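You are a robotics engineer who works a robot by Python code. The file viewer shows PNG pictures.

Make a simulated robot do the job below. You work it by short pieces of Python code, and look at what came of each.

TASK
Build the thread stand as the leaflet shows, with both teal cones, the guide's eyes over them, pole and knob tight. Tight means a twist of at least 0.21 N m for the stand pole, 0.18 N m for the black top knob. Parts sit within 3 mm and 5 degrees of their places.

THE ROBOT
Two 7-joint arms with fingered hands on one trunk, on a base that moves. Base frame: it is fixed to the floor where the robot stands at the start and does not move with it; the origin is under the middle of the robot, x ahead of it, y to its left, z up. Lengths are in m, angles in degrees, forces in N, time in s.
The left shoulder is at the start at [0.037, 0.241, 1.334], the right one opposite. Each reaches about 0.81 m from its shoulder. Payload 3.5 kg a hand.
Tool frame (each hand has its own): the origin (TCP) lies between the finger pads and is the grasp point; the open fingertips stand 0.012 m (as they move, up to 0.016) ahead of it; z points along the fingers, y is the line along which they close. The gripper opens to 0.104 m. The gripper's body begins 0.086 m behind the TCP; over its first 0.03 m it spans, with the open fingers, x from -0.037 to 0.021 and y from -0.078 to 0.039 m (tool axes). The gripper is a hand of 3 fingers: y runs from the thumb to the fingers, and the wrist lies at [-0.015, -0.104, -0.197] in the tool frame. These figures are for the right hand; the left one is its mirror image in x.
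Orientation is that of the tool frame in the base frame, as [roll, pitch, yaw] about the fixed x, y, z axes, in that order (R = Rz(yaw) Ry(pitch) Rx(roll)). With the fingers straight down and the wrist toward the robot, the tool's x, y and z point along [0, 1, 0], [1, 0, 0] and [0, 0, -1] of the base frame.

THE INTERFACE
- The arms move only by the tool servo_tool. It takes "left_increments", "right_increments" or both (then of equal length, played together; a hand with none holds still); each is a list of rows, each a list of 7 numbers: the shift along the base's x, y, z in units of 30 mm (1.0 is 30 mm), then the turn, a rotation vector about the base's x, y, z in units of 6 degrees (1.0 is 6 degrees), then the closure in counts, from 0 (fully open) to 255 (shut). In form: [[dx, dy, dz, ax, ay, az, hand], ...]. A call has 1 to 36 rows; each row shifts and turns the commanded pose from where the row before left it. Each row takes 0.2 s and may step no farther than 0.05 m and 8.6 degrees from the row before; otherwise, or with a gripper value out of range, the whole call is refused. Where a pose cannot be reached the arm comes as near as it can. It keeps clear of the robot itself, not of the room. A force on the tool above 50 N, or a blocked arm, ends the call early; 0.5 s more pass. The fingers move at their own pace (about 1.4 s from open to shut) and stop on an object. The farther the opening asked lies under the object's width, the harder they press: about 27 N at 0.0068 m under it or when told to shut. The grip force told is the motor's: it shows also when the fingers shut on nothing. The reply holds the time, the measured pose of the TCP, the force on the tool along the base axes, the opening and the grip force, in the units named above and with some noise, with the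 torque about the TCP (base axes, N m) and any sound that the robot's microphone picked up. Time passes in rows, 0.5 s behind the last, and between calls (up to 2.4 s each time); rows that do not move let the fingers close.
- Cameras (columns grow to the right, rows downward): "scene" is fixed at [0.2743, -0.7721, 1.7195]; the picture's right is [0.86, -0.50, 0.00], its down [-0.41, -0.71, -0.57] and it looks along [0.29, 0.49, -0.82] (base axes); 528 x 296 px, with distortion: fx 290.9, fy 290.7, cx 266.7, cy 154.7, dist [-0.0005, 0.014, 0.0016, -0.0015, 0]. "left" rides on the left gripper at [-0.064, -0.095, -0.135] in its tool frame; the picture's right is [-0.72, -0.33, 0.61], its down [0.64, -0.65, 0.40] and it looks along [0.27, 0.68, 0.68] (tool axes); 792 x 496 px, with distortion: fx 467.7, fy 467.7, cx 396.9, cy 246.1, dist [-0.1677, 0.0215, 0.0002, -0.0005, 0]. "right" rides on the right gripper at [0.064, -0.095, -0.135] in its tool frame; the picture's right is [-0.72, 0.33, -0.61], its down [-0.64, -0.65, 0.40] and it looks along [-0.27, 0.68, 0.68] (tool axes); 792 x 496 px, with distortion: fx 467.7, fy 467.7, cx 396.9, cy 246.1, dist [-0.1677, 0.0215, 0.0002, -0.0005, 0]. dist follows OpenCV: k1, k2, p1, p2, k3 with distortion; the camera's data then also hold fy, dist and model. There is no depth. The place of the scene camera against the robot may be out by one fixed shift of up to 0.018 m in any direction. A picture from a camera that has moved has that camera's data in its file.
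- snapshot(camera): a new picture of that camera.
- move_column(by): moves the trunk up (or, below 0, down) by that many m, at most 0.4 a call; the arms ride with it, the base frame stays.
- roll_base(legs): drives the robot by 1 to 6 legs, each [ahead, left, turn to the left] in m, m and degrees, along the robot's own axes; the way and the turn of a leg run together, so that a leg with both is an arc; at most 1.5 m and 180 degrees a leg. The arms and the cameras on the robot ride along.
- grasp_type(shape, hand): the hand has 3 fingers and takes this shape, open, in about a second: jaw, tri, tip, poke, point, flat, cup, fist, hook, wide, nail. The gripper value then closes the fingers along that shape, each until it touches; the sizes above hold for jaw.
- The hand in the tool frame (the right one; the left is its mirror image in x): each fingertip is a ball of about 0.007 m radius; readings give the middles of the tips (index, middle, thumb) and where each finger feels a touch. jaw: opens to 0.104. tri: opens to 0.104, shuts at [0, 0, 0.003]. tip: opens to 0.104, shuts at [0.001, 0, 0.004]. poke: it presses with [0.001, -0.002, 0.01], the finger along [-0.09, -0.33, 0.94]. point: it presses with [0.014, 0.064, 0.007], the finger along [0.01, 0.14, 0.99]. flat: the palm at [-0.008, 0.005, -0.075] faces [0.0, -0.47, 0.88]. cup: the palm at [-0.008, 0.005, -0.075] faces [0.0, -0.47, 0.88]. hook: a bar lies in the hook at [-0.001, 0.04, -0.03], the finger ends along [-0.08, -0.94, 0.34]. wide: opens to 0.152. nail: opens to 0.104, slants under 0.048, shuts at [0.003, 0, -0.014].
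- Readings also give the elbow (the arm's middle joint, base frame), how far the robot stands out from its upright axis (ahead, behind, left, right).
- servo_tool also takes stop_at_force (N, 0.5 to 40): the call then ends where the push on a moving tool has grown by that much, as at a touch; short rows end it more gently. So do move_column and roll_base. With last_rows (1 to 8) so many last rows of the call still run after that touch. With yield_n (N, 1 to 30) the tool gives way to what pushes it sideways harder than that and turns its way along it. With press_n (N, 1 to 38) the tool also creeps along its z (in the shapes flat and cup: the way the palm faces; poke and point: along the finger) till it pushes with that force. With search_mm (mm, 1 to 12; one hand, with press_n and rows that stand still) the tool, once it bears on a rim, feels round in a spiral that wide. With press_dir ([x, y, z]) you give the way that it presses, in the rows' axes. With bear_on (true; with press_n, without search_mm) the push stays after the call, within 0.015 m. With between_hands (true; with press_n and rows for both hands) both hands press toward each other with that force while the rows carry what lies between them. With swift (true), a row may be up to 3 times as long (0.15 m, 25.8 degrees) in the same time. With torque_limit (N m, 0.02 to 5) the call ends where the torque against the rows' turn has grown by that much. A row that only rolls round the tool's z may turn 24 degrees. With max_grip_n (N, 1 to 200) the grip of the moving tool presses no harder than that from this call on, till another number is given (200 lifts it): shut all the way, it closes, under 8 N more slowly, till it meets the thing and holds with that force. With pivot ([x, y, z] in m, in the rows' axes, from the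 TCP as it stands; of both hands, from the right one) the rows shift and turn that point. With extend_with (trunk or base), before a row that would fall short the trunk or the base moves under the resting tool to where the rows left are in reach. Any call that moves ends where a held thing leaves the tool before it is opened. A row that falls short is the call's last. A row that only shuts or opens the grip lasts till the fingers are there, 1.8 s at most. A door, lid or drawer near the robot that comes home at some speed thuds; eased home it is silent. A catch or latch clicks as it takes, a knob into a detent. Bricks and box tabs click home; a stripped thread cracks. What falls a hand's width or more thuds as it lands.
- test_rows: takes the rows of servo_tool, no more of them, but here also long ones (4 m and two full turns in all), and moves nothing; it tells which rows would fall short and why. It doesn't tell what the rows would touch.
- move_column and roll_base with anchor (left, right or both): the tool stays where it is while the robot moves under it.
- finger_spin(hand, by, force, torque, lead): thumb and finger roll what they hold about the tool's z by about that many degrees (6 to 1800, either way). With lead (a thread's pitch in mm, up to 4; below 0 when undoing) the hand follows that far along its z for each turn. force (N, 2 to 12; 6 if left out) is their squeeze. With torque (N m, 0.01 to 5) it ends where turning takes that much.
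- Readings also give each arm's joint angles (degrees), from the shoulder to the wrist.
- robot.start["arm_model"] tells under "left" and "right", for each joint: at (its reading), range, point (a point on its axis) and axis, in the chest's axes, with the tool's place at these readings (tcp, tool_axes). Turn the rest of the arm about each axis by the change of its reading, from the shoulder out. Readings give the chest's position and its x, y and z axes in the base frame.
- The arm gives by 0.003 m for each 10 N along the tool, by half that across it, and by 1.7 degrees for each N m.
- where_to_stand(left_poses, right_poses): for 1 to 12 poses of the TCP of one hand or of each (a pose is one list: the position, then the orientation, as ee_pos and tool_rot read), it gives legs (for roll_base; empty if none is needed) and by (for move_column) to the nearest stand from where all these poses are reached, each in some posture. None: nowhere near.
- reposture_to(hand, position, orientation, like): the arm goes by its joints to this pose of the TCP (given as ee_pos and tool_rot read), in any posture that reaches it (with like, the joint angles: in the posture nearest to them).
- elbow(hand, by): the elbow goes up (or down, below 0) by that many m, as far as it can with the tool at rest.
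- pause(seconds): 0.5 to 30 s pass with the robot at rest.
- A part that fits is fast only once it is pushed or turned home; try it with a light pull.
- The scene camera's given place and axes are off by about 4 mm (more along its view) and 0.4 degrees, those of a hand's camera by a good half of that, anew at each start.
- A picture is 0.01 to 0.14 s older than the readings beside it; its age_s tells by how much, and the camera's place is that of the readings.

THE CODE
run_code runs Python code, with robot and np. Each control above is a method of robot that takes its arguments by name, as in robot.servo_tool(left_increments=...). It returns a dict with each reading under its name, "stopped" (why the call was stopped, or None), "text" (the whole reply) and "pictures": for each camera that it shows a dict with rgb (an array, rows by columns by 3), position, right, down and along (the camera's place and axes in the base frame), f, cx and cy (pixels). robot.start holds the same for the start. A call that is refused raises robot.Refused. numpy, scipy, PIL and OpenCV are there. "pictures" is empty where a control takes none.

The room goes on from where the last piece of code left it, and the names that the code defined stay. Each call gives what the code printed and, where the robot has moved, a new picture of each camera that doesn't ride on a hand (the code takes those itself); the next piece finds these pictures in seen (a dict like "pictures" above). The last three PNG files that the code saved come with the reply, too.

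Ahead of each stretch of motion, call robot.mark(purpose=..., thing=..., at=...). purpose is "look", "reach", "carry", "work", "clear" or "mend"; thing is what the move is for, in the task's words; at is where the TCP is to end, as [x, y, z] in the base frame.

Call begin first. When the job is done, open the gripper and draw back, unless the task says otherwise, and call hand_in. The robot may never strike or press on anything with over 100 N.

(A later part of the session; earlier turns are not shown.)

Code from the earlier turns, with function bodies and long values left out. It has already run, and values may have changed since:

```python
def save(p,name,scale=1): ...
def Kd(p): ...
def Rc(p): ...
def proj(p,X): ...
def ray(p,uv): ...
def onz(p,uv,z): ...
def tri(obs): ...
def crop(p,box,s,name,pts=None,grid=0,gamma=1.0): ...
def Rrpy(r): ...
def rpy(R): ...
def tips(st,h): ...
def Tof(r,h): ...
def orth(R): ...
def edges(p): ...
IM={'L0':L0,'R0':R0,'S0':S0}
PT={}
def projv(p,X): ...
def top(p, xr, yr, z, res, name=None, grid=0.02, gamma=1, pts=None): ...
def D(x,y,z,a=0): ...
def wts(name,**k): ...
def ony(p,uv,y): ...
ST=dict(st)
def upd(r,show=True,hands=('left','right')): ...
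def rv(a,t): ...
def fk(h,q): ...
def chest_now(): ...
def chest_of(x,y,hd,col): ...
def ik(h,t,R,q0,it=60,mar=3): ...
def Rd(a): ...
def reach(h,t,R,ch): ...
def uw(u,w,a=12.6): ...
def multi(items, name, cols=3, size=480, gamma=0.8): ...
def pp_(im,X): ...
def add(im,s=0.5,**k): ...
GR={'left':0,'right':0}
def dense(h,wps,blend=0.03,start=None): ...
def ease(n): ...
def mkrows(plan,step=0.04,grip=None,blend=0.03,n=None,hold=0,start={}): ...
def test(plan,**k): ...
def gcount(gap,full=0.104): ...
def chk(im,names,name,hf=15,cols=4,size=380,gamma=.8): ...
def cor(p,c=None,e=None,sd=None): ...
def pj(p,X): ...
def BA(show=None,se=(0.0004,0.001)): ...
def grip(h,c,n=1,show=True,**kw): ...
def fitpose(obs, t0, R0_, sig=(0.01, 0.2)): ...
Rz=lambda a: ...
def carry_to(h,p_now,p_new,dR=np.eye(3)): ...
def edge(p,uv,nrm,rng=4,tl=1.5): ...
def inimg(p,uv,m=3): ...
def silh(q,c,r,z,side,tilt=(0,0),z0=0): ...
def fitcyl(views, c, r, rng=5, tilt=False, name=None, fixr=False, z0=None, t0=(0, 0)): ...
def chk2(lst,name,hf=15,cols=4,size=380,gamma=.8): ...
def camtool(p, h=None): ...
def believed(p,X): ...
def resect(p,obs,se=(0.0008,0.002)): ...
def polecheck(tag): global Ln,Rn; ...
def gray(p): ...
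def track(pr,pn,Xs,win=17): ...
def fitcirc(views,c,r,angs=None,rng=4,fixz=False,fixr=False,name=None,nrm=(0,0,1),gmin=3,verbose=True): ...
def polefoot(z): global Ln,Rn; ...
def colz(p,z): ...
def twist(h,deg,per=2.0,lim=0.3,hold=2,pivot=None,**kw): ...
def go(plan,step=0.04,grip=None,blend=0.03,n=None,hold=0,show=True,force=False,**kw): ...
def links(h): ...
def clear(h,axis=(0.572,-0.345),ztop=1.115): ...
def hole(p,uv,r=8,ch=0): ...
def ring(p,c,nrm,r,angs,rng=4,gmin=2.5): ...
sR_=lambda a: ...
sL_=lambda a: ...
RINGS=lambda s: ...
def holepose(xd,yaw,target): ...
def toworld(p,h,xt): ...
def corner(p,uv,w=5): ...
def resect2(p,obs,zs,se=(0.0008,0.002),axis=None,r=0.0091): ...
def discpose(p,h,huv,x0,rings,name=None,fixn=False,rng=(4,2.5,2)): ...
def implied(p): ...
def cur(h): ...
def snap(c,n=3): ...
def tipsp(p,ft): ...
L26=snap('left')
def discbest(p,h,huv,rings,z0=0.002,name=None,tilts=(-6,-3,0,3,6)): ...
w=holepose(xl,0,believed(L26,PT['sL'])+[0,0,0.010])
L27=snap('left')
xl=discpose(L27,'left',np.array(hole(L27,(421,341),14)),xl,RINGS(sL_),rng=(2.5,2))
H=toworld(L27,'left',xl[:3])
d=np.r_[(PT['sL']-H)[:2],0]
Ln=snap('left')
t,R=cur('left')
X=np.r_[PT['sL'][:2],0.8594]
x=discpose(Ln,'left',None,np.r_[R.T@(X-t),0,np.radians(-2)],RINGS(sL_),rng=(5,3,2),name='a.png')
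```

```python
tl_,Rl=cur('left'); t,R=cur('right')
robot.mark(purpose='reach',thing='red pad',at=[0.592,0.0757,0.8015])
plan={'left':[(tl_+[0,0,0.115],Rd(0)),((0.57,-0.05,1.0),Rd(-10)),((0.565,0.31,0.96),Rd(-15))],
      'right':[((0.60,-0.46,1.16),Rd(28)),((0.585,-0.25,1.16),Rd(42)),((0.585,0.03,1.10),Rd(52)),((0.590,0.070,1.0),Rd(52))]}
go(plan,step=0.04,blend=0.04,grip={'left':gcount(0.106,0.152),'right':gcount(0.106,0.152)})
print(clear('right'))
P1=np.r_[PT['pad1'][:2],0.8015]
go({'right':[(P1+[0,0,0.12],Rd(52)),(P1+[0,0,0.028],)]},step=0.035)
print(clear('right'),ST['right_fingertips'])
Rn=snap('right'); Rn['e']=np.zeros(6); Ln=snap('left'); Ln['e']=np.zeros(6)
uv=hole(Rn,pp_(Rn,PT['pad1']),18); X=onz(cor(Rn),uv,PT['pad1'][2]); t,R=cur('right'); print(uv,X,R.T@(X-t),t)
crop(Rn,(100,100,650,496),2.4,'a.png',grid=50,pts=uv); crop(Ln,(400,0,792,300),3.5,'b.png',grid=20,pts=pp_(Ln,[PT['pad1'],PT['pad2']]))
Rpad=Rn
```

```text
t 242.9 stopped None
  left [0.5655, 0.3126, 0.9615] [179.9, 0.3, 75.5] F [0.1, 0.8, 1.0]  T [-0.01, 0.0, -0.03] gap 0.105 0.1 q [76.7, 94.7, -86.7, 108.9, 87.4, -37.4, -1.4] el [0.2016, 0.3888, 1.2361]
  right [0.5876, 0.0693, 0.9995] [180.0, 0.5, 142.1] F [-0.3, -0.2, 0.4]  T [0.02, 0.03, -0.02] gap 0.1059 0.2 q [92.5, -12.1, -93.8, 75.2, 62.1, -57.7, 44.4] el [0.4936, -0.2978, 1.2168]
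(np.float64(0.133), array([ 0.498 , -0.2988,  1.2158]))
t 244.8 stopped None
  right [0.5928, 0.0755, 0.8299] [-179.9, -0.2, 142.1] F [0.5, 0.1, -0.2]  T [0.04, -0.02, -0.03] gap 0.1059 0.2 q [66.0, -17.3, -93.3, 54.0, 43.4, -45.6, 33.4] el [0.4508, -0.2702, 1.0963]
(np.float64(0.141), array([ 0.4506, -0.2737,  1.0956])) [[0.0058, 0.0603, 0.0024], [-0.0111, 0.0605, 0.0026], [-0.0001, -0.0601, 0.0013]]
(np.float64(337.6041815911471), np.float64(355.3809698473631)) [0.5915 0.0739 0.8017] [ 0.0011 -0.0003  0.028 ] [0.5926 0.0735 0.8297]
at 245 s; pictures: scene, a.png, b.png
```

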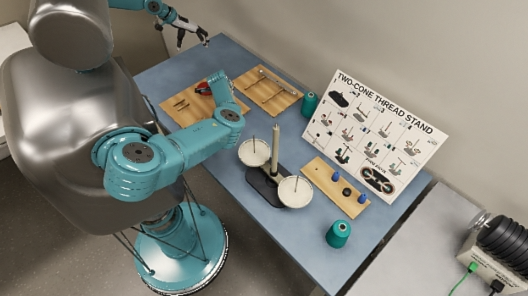

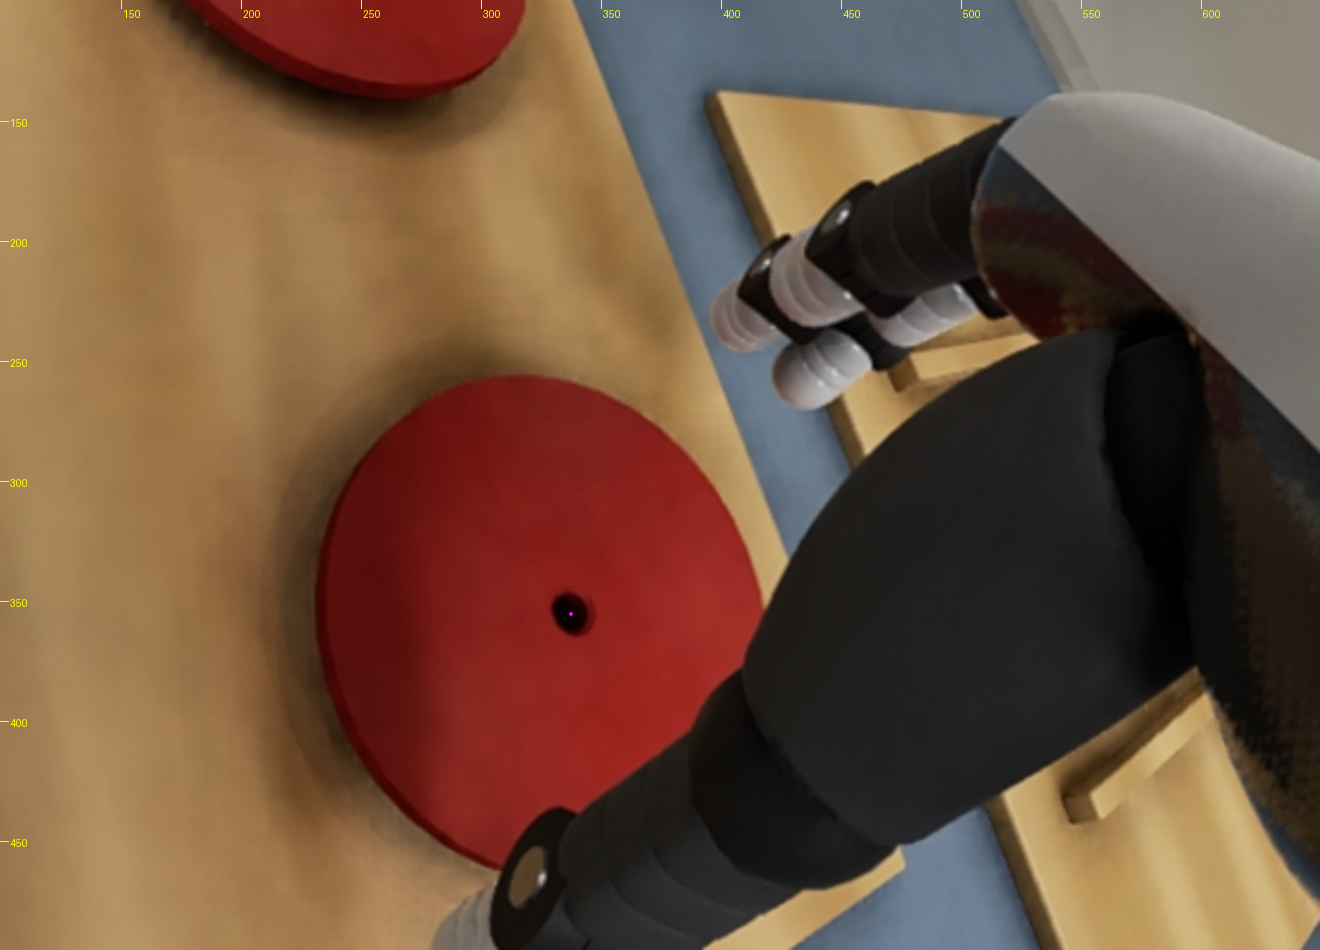

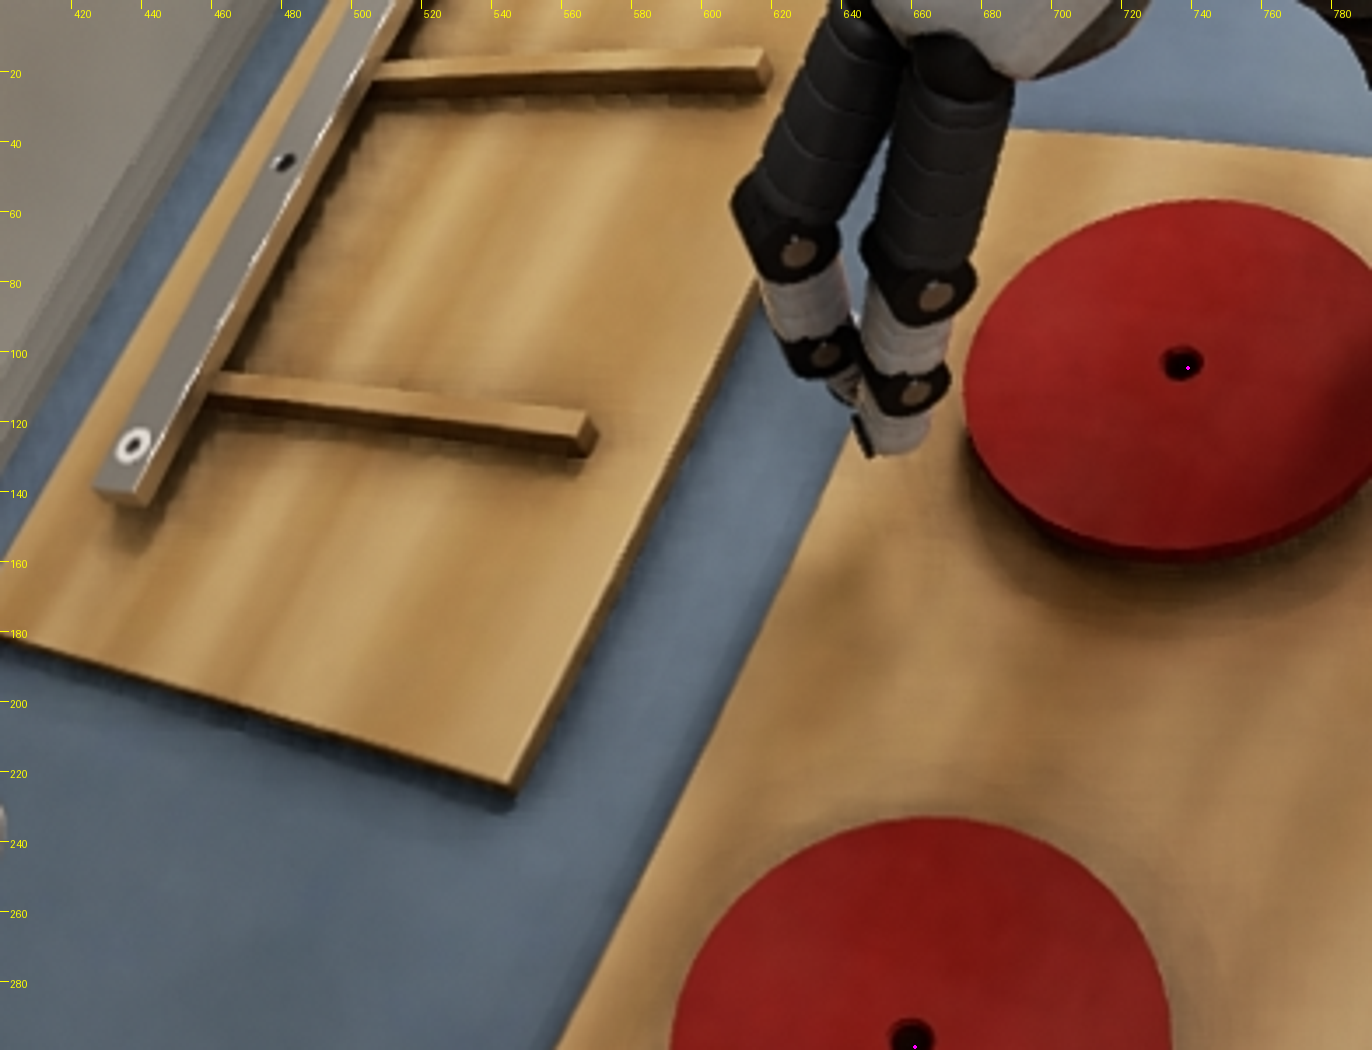

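```python
PRINGS=lambda s:[(0.044,-0.004,s(np.arange(-75,0,5))),(0.044,0.0,s(np.r_[np.arange(30,80,5),np.arange(110,145,5)]))]
xp=discbest(Rn,'right',uv,PRINGS(sR_),z0=0.028,tilts=(0,))
t,R=cur('right'); Pw=t+R@xp[:3]; print(Pw)
G=X-R@np.array([-0.0015,-0.001,0]); G[2]=0.8020
go({'right':[(G,Rd(52))]},n=5,hold=1); print(cur('right')[0])
```

```text
disc hole(tool) [0.0009 0.0005 0.0286] tilt [-1.0599 -0.0947] n 32 med 0.10 hole res [ 0.1678 -0.9009]
[0.5921 0.0744 0.801 ]
t 246.0 stopped None
  right [0.5911, 0.0774, 0.8031] [-179.8, 0.0, 141.6] F [0.1, -0.9, -0.2]  T [0.04, 0.01, 0.02] gap 0.1059 0.0 q [62.8, -20.0, -94.1, 46.9, 42.5, -41.6, 31.7] el [0.4379, -0.2594, 1.0817]
[0.5909 0.0771 0.8025]
at 246 s; pictures: scene
```

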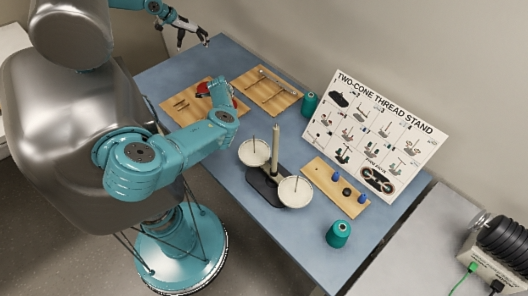

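```python
r=grip('right',255,max_grip_n=8); print(r['right_fingertips'])
Rn=snap('right'); Ln=snap('left')
uv=hole(Rn,(376,350),18); print(uv); xp=discbest(Rn,'right',uv,PRINGS(sR_),z0=0.0,name='a.png')
crop(Ln,(600,20,792,200),6,'b.png',grid=20)
```

```text
t 247.3 stopped None
  ! right_touch: [-, [-0.0091, 0.0427, 0.0039], [0.001, -0.0428, 0.0016]]
  right [0.5912, 0.0775, 0.8034] [-179.9, 0.0, 141.6] F [-0.7, -0.6, 0.4] [0.08, 0.03, 0.17] T [-0.01, 0.01, 0.01] gap 0.0881 8.1 q [62.8, -20.0, -94.1, 46.9, 42.5, -41.6, 31.8] el [0.4353, -0.2584, 1.0859]
[[0.0069, 0.053, 0.0046], [-0.0119, 0.0486, 0.0042], [0.0001, -0.0491, 0.0027]]
(np.float64(379.936597720259), np.float64(350.743290706423))
disc hole(tool) [-0.002  -0.0037  0.0005] tilt [-0.2221 -0.7168] n 28 med 0.16 hole res [ 0.0425 -0.7901]
at 247 s; pictures: scene, a.png, b.png
```

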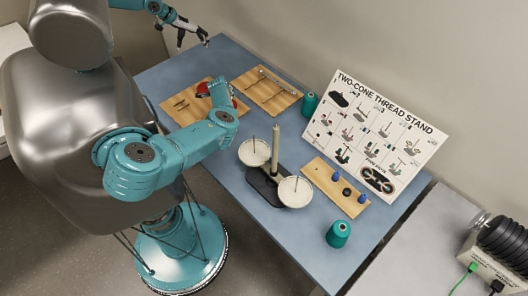

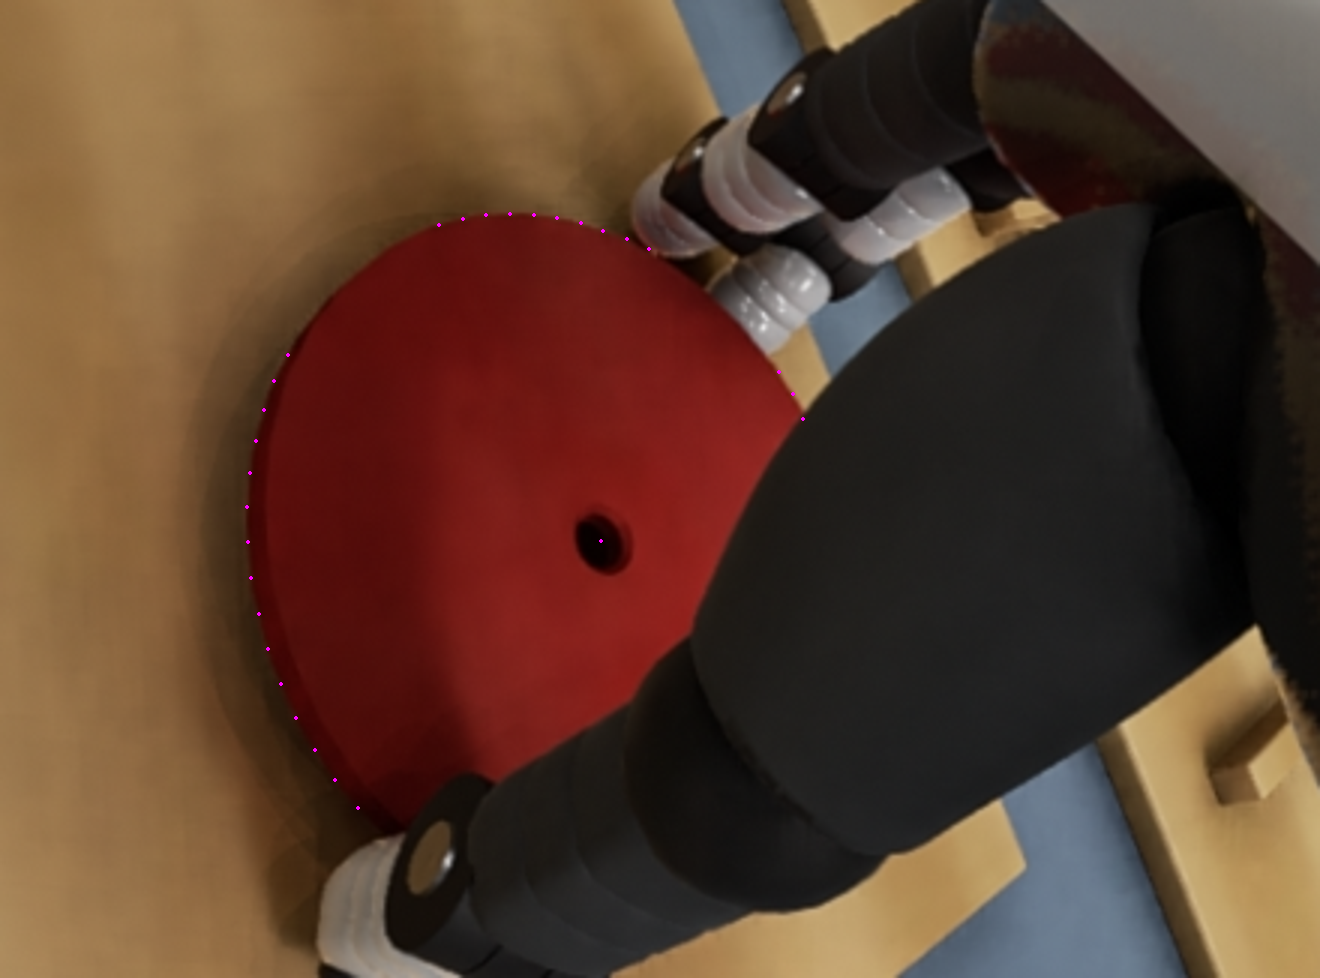

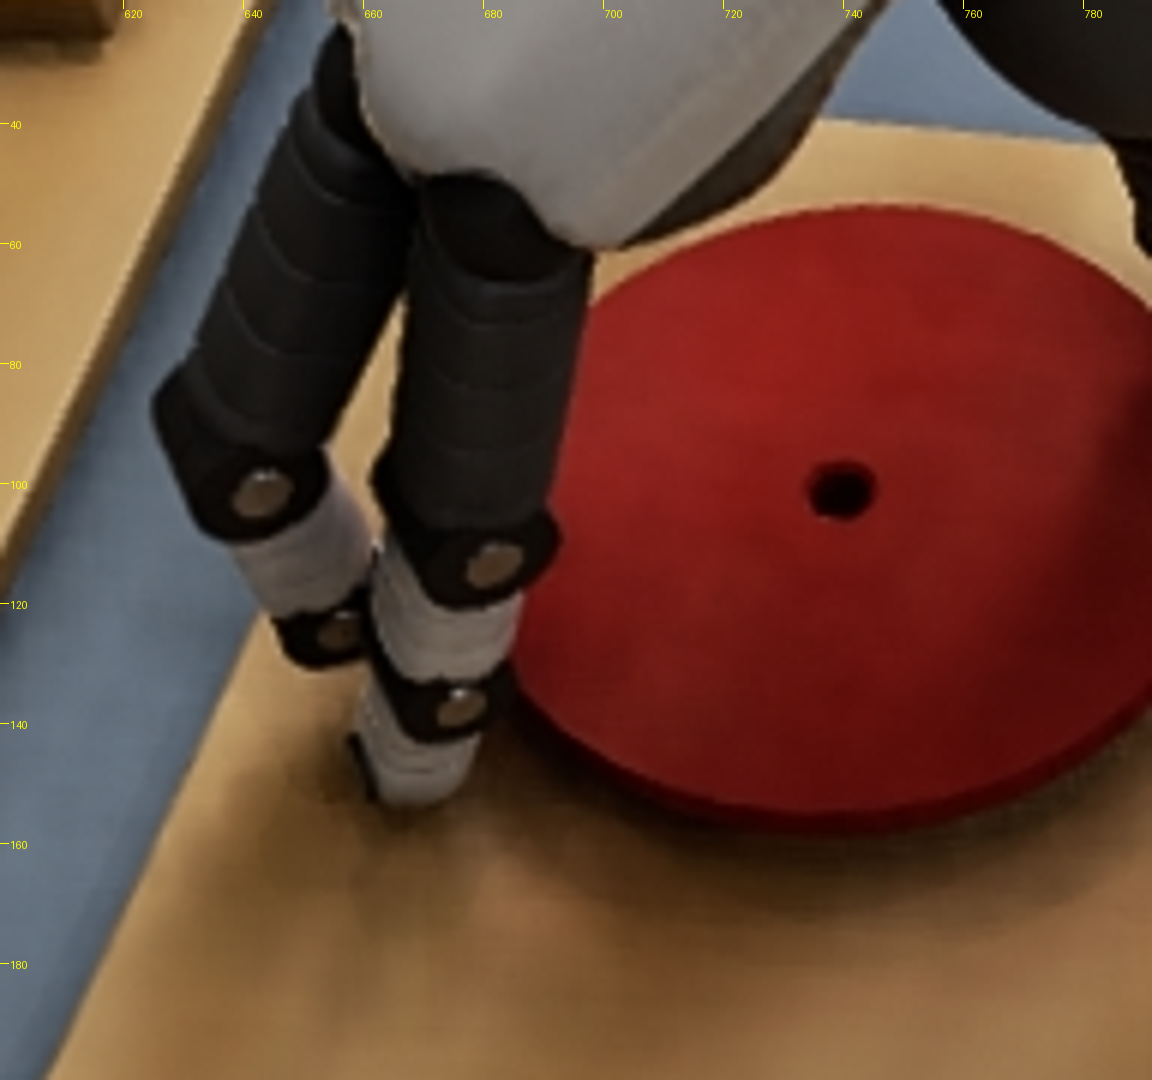

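```python
r=grip('right',255,n=3,max_grip_n=14); print(r['right_fingertips'])
```

```text
t 248.1 stopped None
  ! right_touch: [[0.0069, 0.0422, 0.0006], [-0.0088, 0.0432, 0.004], [0.0016, -0.0429, 0.0018]]
  right [0.5909, 0.0772, 0.8039] [-180.0, -0.1, 141.7] F [1.1, 0.6, 1.2] [0.23, 0.23, 0.77] T [0.02, 0.0, -0.01] gap 0.0873 14.2 q [62.8, -20.0, -94.1, 47.0, 42.5, -41.6, 31.9] el [0.4353, -0.2584, 1.0859]
[[0.0066, 0.0476, 0.0056], [-0.0111, 0.0482, 0.0044], [-0.0001, -0.048, 0.003]]
at 248 s; pictures: scene
```

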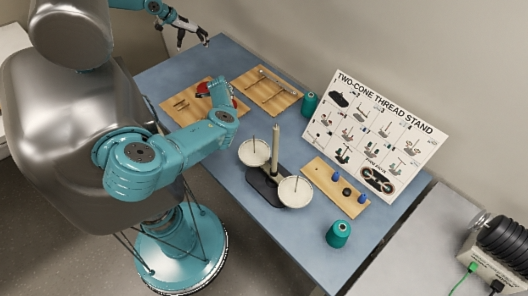

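```python
t,R=cur('right')
robot.mark(purpose='carry',thing='red pad',at=[0.593,-0.446,0.89])
go({'right':[(t+[0,0,0.04],)]},step=0.015)
Rn=snap('right'); uv=hole(Rn,(376,346),18); print(uv); xp=discbest(Rn,'right',uv,PRINGS(sR_),z0=0.0,name='a.png',tilts=(-9,-6,-3,0,3,6,9))
```

```text
t 249.2 stopped None
  ! right_touch: [[0.0062, 0.0419, 0.0007], [-0.009, 0.0431, 0.0039], [0.0009, -0.0428, 0.0015]]
  right [0.59, 0.0758, 0.8424] [-179.9, -0.1, 141.7] F [0.6, 0.4, -1.0]  T [-0.02, 0.0, 0.01] gap 0.0872 14.4 q [66.4, -17.0, -91.7, 56.5, 42.2, -48.3, 34.7] el [0.4528, -0.2767, 1.0998]
(np.float64(383.0842935457768), np.float64(345.02755838205627))
disc hole(tool) [-0.001  -0.0028 -0.0022] tilt [ 1.2448 -5.3835] n 28 med 0.25 hole res [ 0.0877 -0.434 ]
at 249 s; pictures: scene, a.png
```

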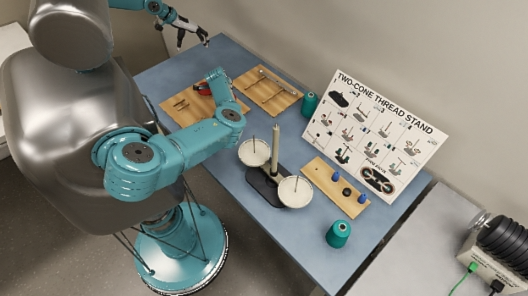

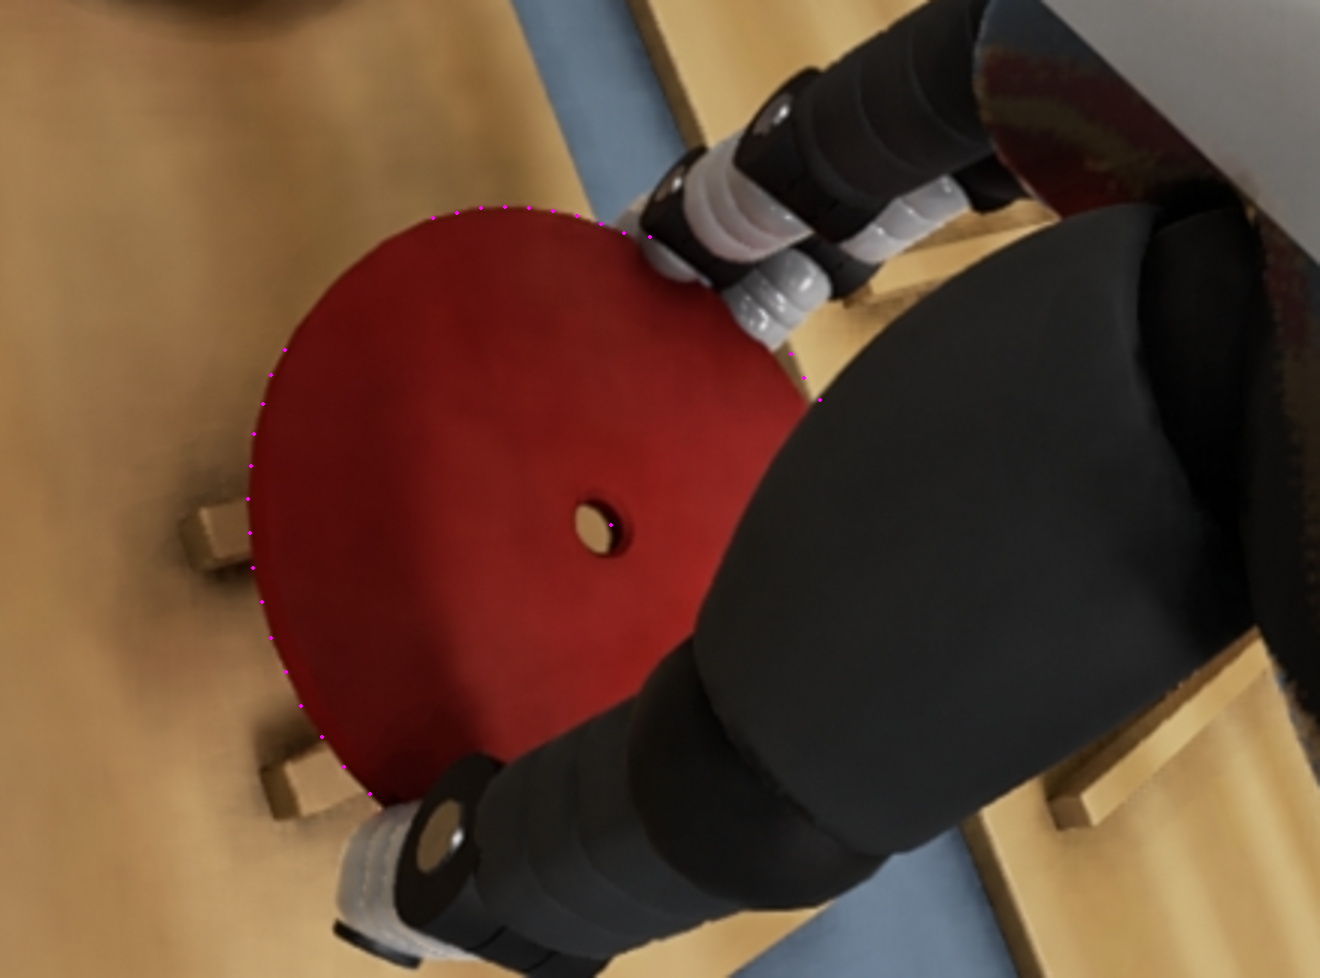

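```python
t,R=cur('right')
go({'right':[(t+[0,0,0.1],),((0.585,0.04,1.10),Rd(52)),((0.578,-0.08,1.16),Rd(48))]},step=0.04,blend=0.05)
print(clear('right'))
P2=np.r_[PT['pad2'][:2],0.8015]
plan={'right':[((0.582,-0.30,1.16),Rd(30)),((0.592,-0.44,1.16),Rd(15)),((0.593,-0.446,1.02),Rd(15))],'left':[(P2+[0.002,0.02,0.12],Rd(-15)),(P2+[0,0,0.028],)]}
go(plan,step=0.035,blend=0.04,hold=1)
Rn=snap('right'); Ln=snap('left'); Ln['e']=np.zeros(6)
xp=discbest(Rn,'right',(380.5,344.8),PRINGS(sR_),z0=0.0,name='a.png',tilts=(-6,-3,0,3,6))
uv=hole(Ln,pp_(Ln,PT['pad2']),18); XL=onz(cor(Ln),uv,PT['pad2'][2]); t,R=cur('left'); print(uv,XL,R.T@(XL-t),t,ST['left_fingertips'])
crop(Rn,(0,0,792,496),1.8,'b.png',grid=50,pts=pp_(Rn,[PT[n] for n in('sL','sR','C1','C2','LL','blue1','blue2','knob','A')]+[np.r_[PT['sR'][:2],0.8595]]))
crop(Ln,(200,100,750,496),2.4,'c.png',grid=50,pts=uv)
```

```text
t 252.0 stopped None
  ! right_touch: [[0.0062, 0.0436, 0.0011], [-0.0091, 0.0433, 0.0035], [0.0007, -0.0424, 0.0021]]
  right [0.5776, -0.0816, 1.1594] [180.0, -0.1, 138.5] F [-0.3, 0.0, 0.5]  T [-0.05, -0.02, 0.0] gap 0.0878 13.5 q [106.9, 15.4, -79.1, 104.4, 78.3, -73.6, 45.2] el [0.5033, -0.4403, 1.3032]
(np.float64(0.21), array([ 0.5073, -0.3842,  1.3112]))
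t 255.9 stopped None
  ! right_touch: [[0.0056, 0.0441, 0.0015], [-0.0101, 0.0443, 0.0037], [0.0005, -0.0426, 0.0036]]
  right [0.5916, -0.4452, 1.0206] [-179.7, 0.1, 104.8] F [0.2, 0.7, 0.1]  T [-0.03, 0.01, 0.03] gap 0.0856 14.4 q [87.5, 79.4, -85.1, 129.3, 62.7, -59.5, 42.9] el [0.2952, -0.6871, 1.2286]
  left [0.5565, 0.2225, 0.8291] [180.0, 0.3, 74.8] F [0.6, 0.4, 0.2]  T [-0.01, 0.01, 0.0] gap 0.1051 0.1 q [67.9, 79.4, -102.3, 110.6, 34.2, -24.3, 50.0] el [0.2685, 0.3815, 1.1899]
disc hole(tool) [-0.0015  0.0007  0.0019] tilt [ 0.5475 -2.9484] n 29 med 0.13 hole res [ 0.0903 -3.9379]
(np.float64(449.69340501427473), np.float64(351.8343734699977)) [0.5585 0.2217 0.8018] [0.001  0.0017 0.0271] [0.5566 0.2213 0.8289] [[-0.0054, 0.0582, 0.0027], [0.0107, 0.0605, 0.0028], [-0.0003, -0.0602, 0.0013]]
at 256 s; pictures: scene, a.png, b.png, c.png
```

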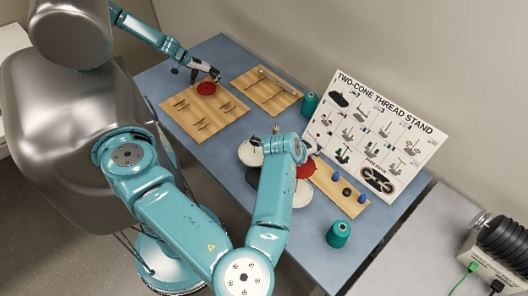

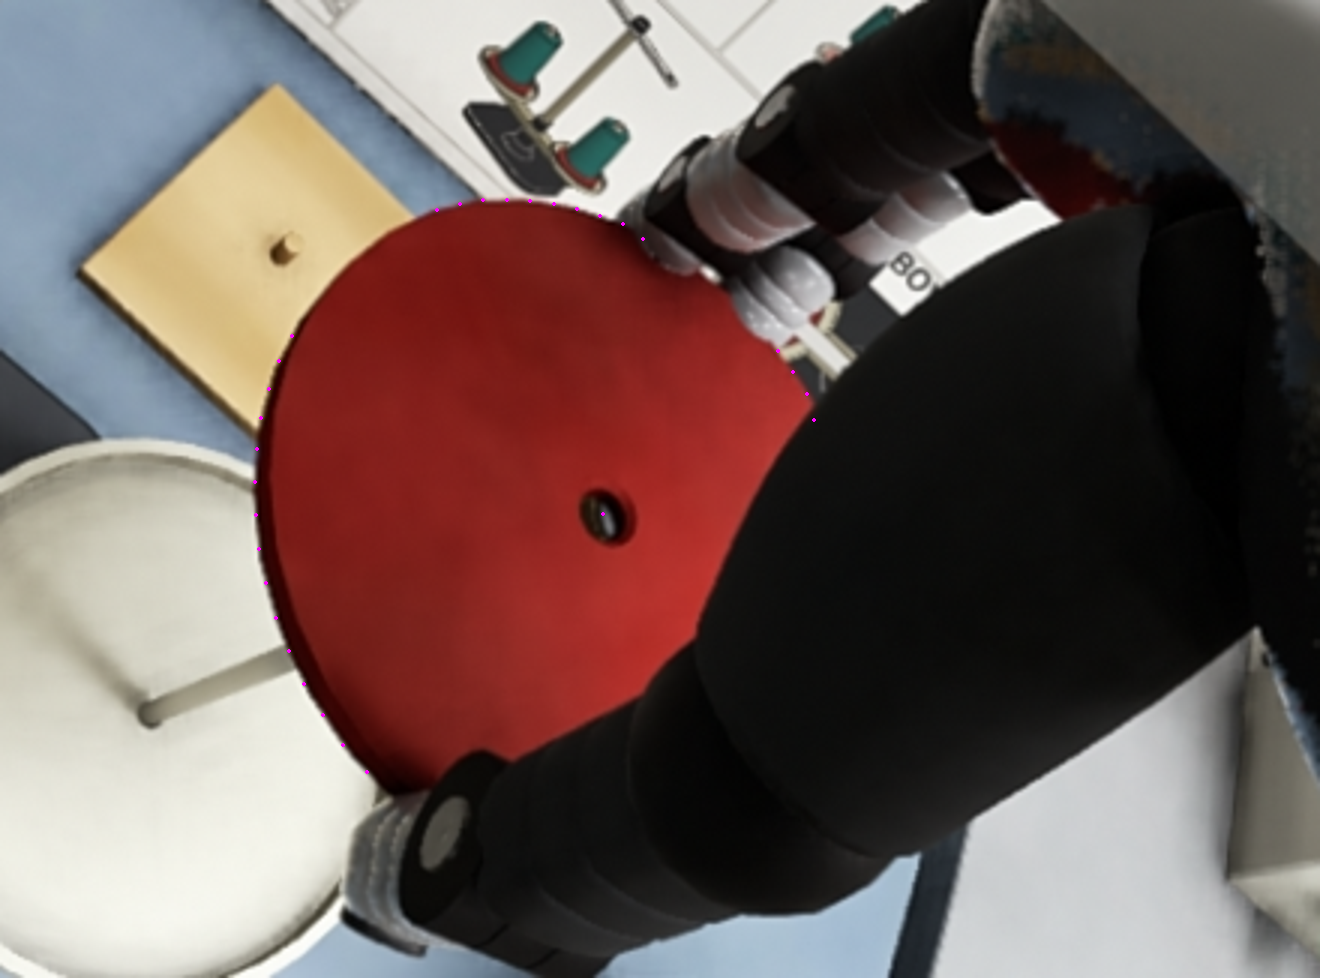

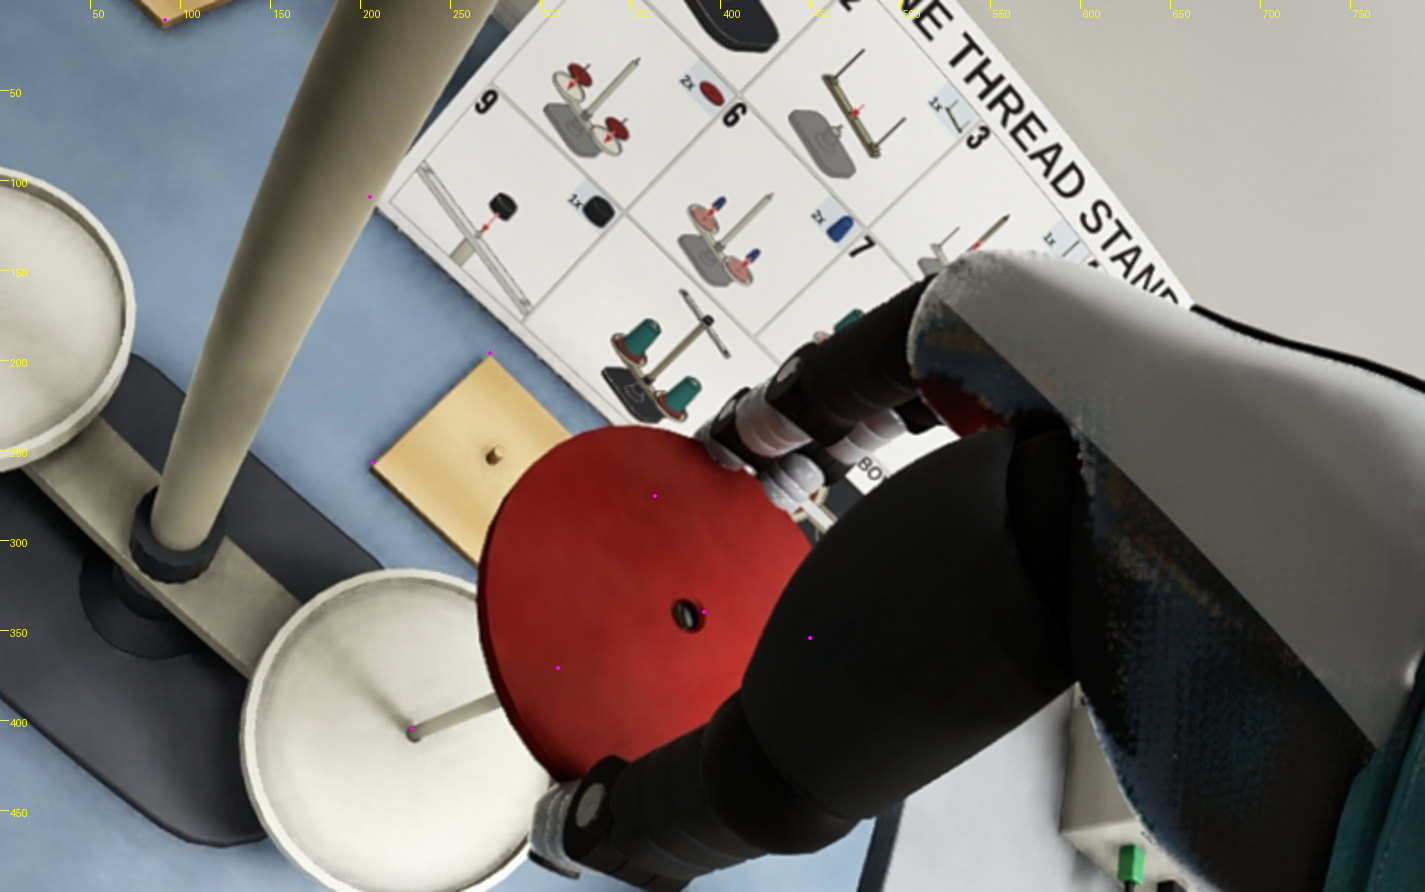

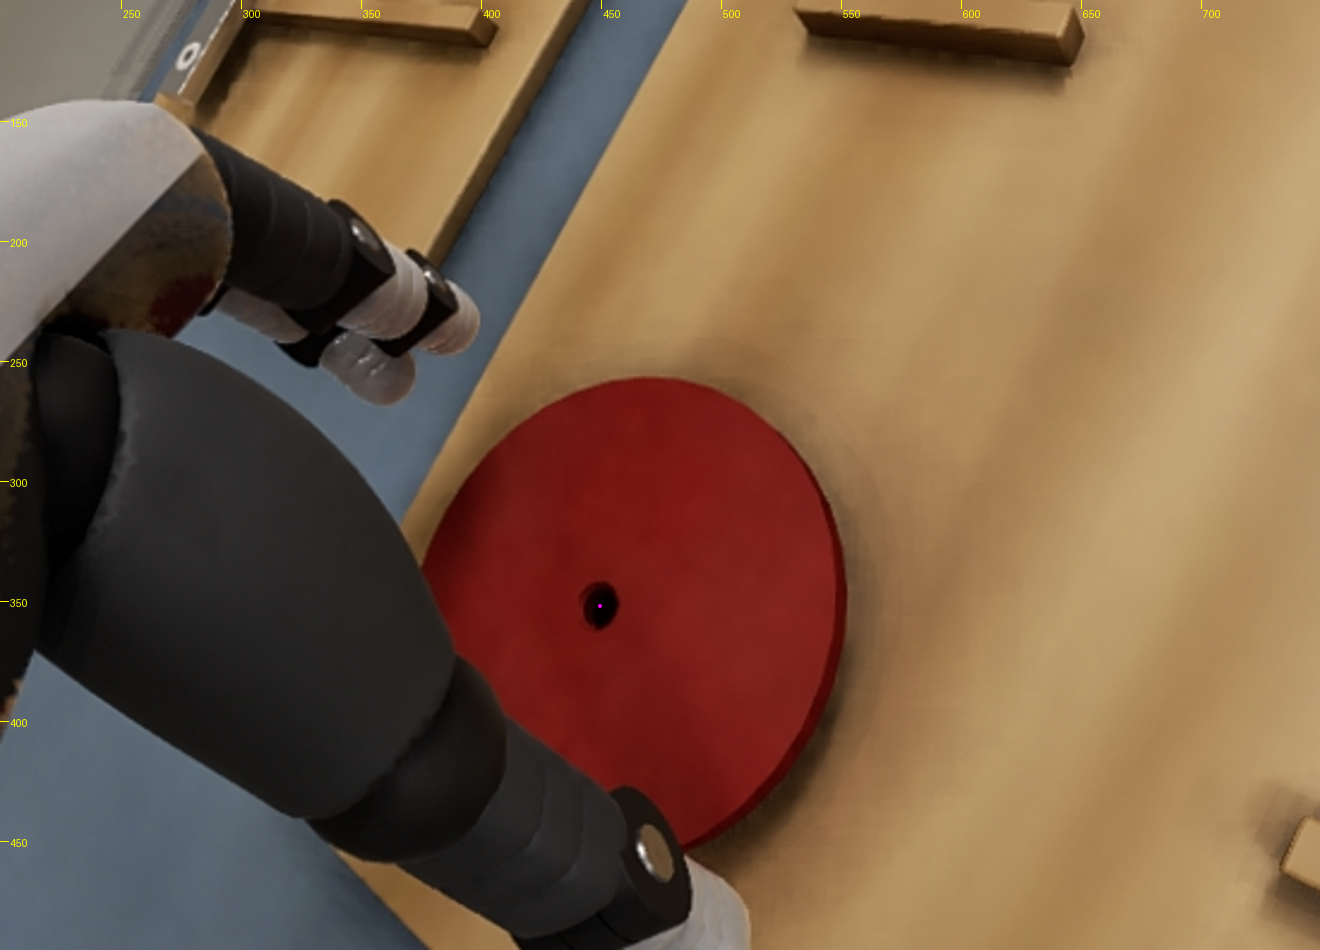

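```python
import inspect
Rn2=snap('right'); Ln2=snap('left'); S_=snap('scene')
crop(Rn2,(0,0,792,496),1.6,'a.png',pts=[pp_(Rn2,PT[n]) for n in('C1','C2','sR','psh','blue1','knob')]+[pp_(Rn2,[*PT['sR'][:2],0.8596])],grid=50,gamma=.8)
crop(Ln2,(0,0,792,496),1.6,'b.png',pts=[pp_(Ln2,PT[n]) for n in('A','B','pad2','ghole','eye2')],grid=50,gamma=.8)
crop(S_,(0,0,528,296),2.4,'c.png',gamma=.8)
print(cur('right'),cur('left'),GR)
print(ST['text'])
```

```text
(array([ 0.5914, -0.4459,  1.0209]), array([[-0.2587,  0.9659, -0.003 ],
       [ 0.966 ,  0.2587, -0.001 ],
       [-0.0002, -0.0032, -1.    ]])) (array([0.5566, 0.2213, 0.8289]), array([[ 0.2611,  0.9653, -0.0012],
       [ 0.9653, -0.2611, -0.0036],
       [-0.0038, -0.0002, -1.    ]])) {'left': 77.17105263157896, 'right': 255}
t: 255.9
left_ee_pos: [0.5565, 0.2225, 0.8291]
left_tool_rot: [180.0, 0.3, 74.8]
left_contact_force: [0.6, 0.4, 0.2]
left_ft_torque: [-0.01, 0.01, 0.0]
left_finger_gap: 0.1051
left_grasp_force: 0.1
left_shape: wide
left_fingertips: [[-0.0054, 0.0582, 0.0027], [0.0107, 0.0605, 0.0028], [-0.0003, -0.0602, 0.0013]]
left_joint angles: [67.9, 79.4, -102.3, 110.6, 34.2, -24.3, 50.0]
left_elbow: [0.2685, 0.3815, 1.1899]
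right_ee_pos: [0.5916, -0.4452, 1.0206]
right_tool_rot: [-179.7, 0.1, 104.8]
right_contact_force: [0.2, 0.7, 0.1]
right_ft_torque: [-0.03, 0.01, 0.03]
right_finger_gap: 0.0856
right_grasp_force: 14.4
right_shape: wide
right_fingertips: [[0.0069, 0.0493, 0.0056], [-0.0121, 0.0476, 0.0044], [0.0, -0.0465, 0.003]]
right_touch: [[0.0056, 0.0441, 0.0015], [-0.0101, 0.0443, 0.0037], [0.0005, -0.0426, 0.0036]]
right_joint angles: [87.5, 79.4, -85.1, 129.3, 62.7, -59.5, 42.9]
right_elbow: [0.2952, -0.6871, 1.2286]
left joints allow a turn about the tool's z of: [0.0, -150.0]
right joints allow a turn about the tool's z of: [120.0, -210.0]
trunk travel left (down, up): [-0.332, 0.422]
robot x, y, heading: [0.1511, -0.153, 0.7]
stands out: [0.514, 0.24, 0.596, 0.597]
chest position: [0.1855, -0.1536, 1.2392]
chest axes: [[0.9947, 0.0168, -0.1019], [-0.0169, 0.9999, 0.0], [0.1019, 0.0017, 0.9948]]
at 256 s; pictures: a.png, b.png, c.png
```

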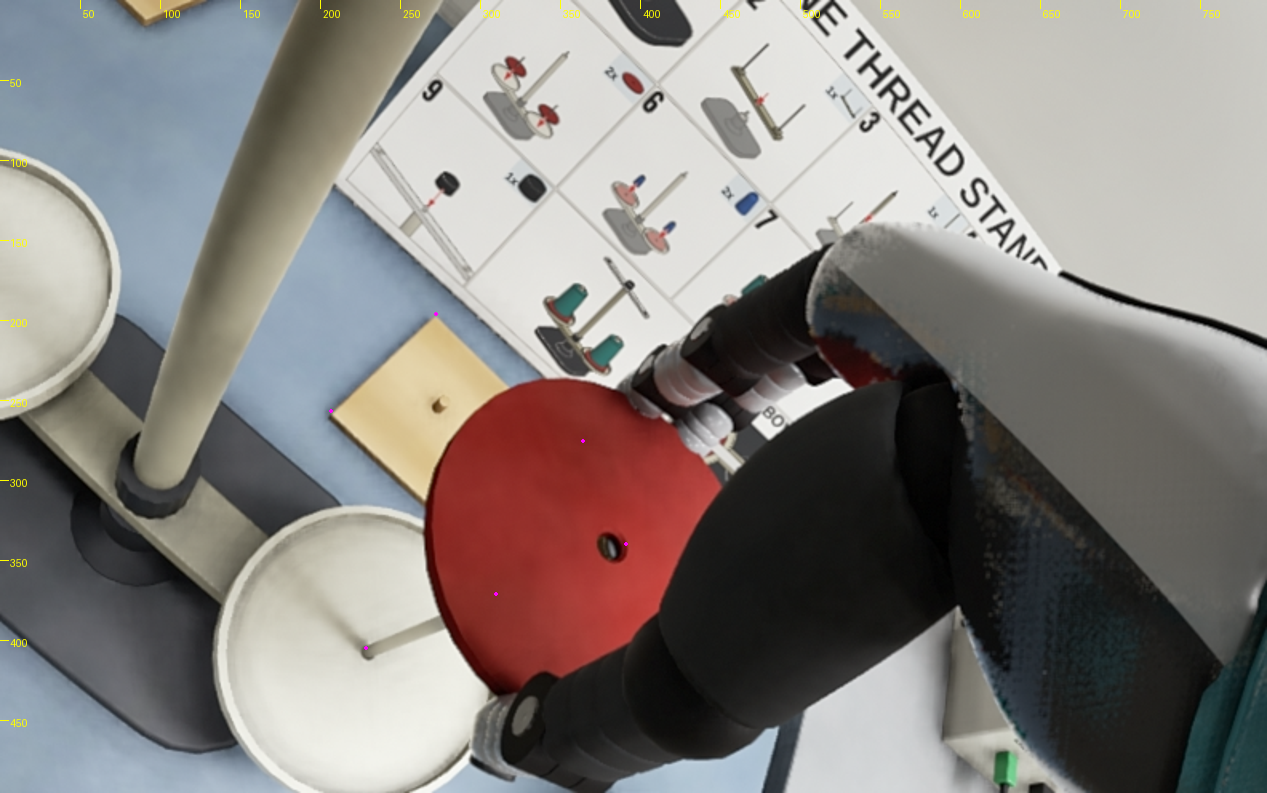

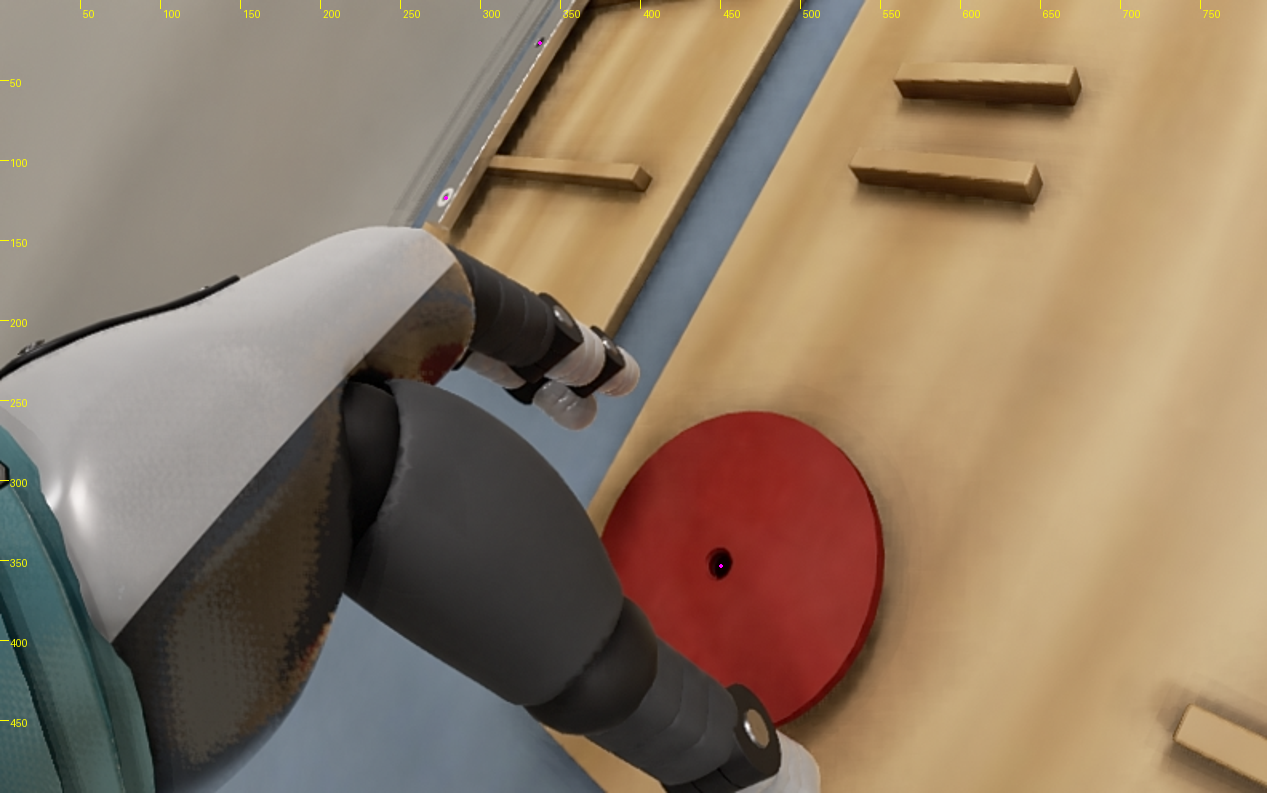

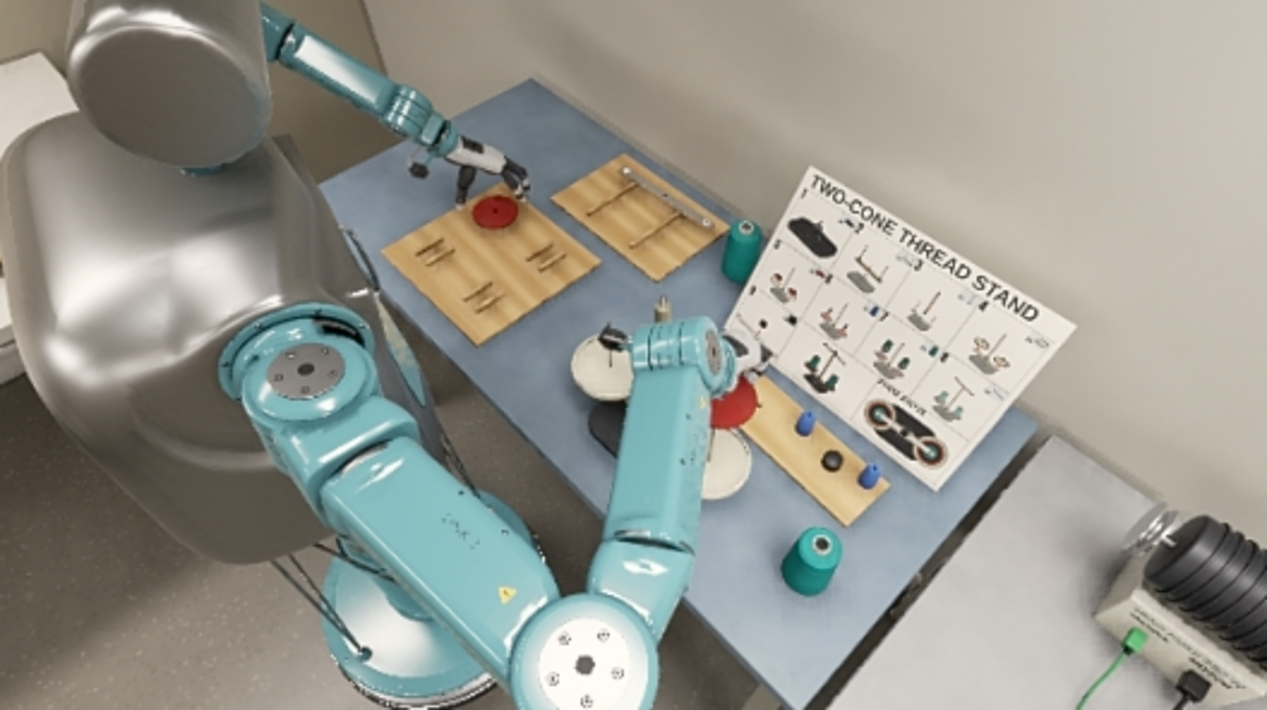

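```python
foot=[*PT['sR'][:2],0.8596]
multi([(Rn2,(272,197),14,[pp_(Rn2,PT['C1'])]),(Rn2,(207,259),14,[pp_(Rn2,PT['C2'])]),(Rn2,(229,407),14,[pp_(Rn2,foot)]),(Rn2,(382,342),16,None)],'a.png',cols=2,size=450)
xp=discbest(Rn2,'right',(382,341.8),PRINGS(sR_),z0=0.001,name='b.png')
print(fitcirc([(Rn2,np.arange(0,360,6))],[*PT['sR'][:2],0.868],0.05,name='c.png'))
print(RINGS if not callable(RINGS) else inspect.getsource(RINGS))
```

```text
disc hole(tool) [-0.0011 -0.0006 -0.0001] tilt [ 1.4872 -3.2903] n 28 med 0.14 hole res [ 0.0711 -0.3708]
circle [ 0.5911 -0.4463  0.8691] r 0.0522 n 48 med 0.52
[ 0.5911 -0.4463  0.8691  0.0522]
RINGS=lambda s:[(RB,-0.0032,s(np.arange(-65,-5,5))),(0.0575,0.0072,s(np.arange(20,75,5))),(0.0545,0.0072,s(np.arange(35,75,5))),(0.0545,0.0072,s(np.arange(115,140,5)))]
at 256 s; pictures: a.png, b.png, c.png
```

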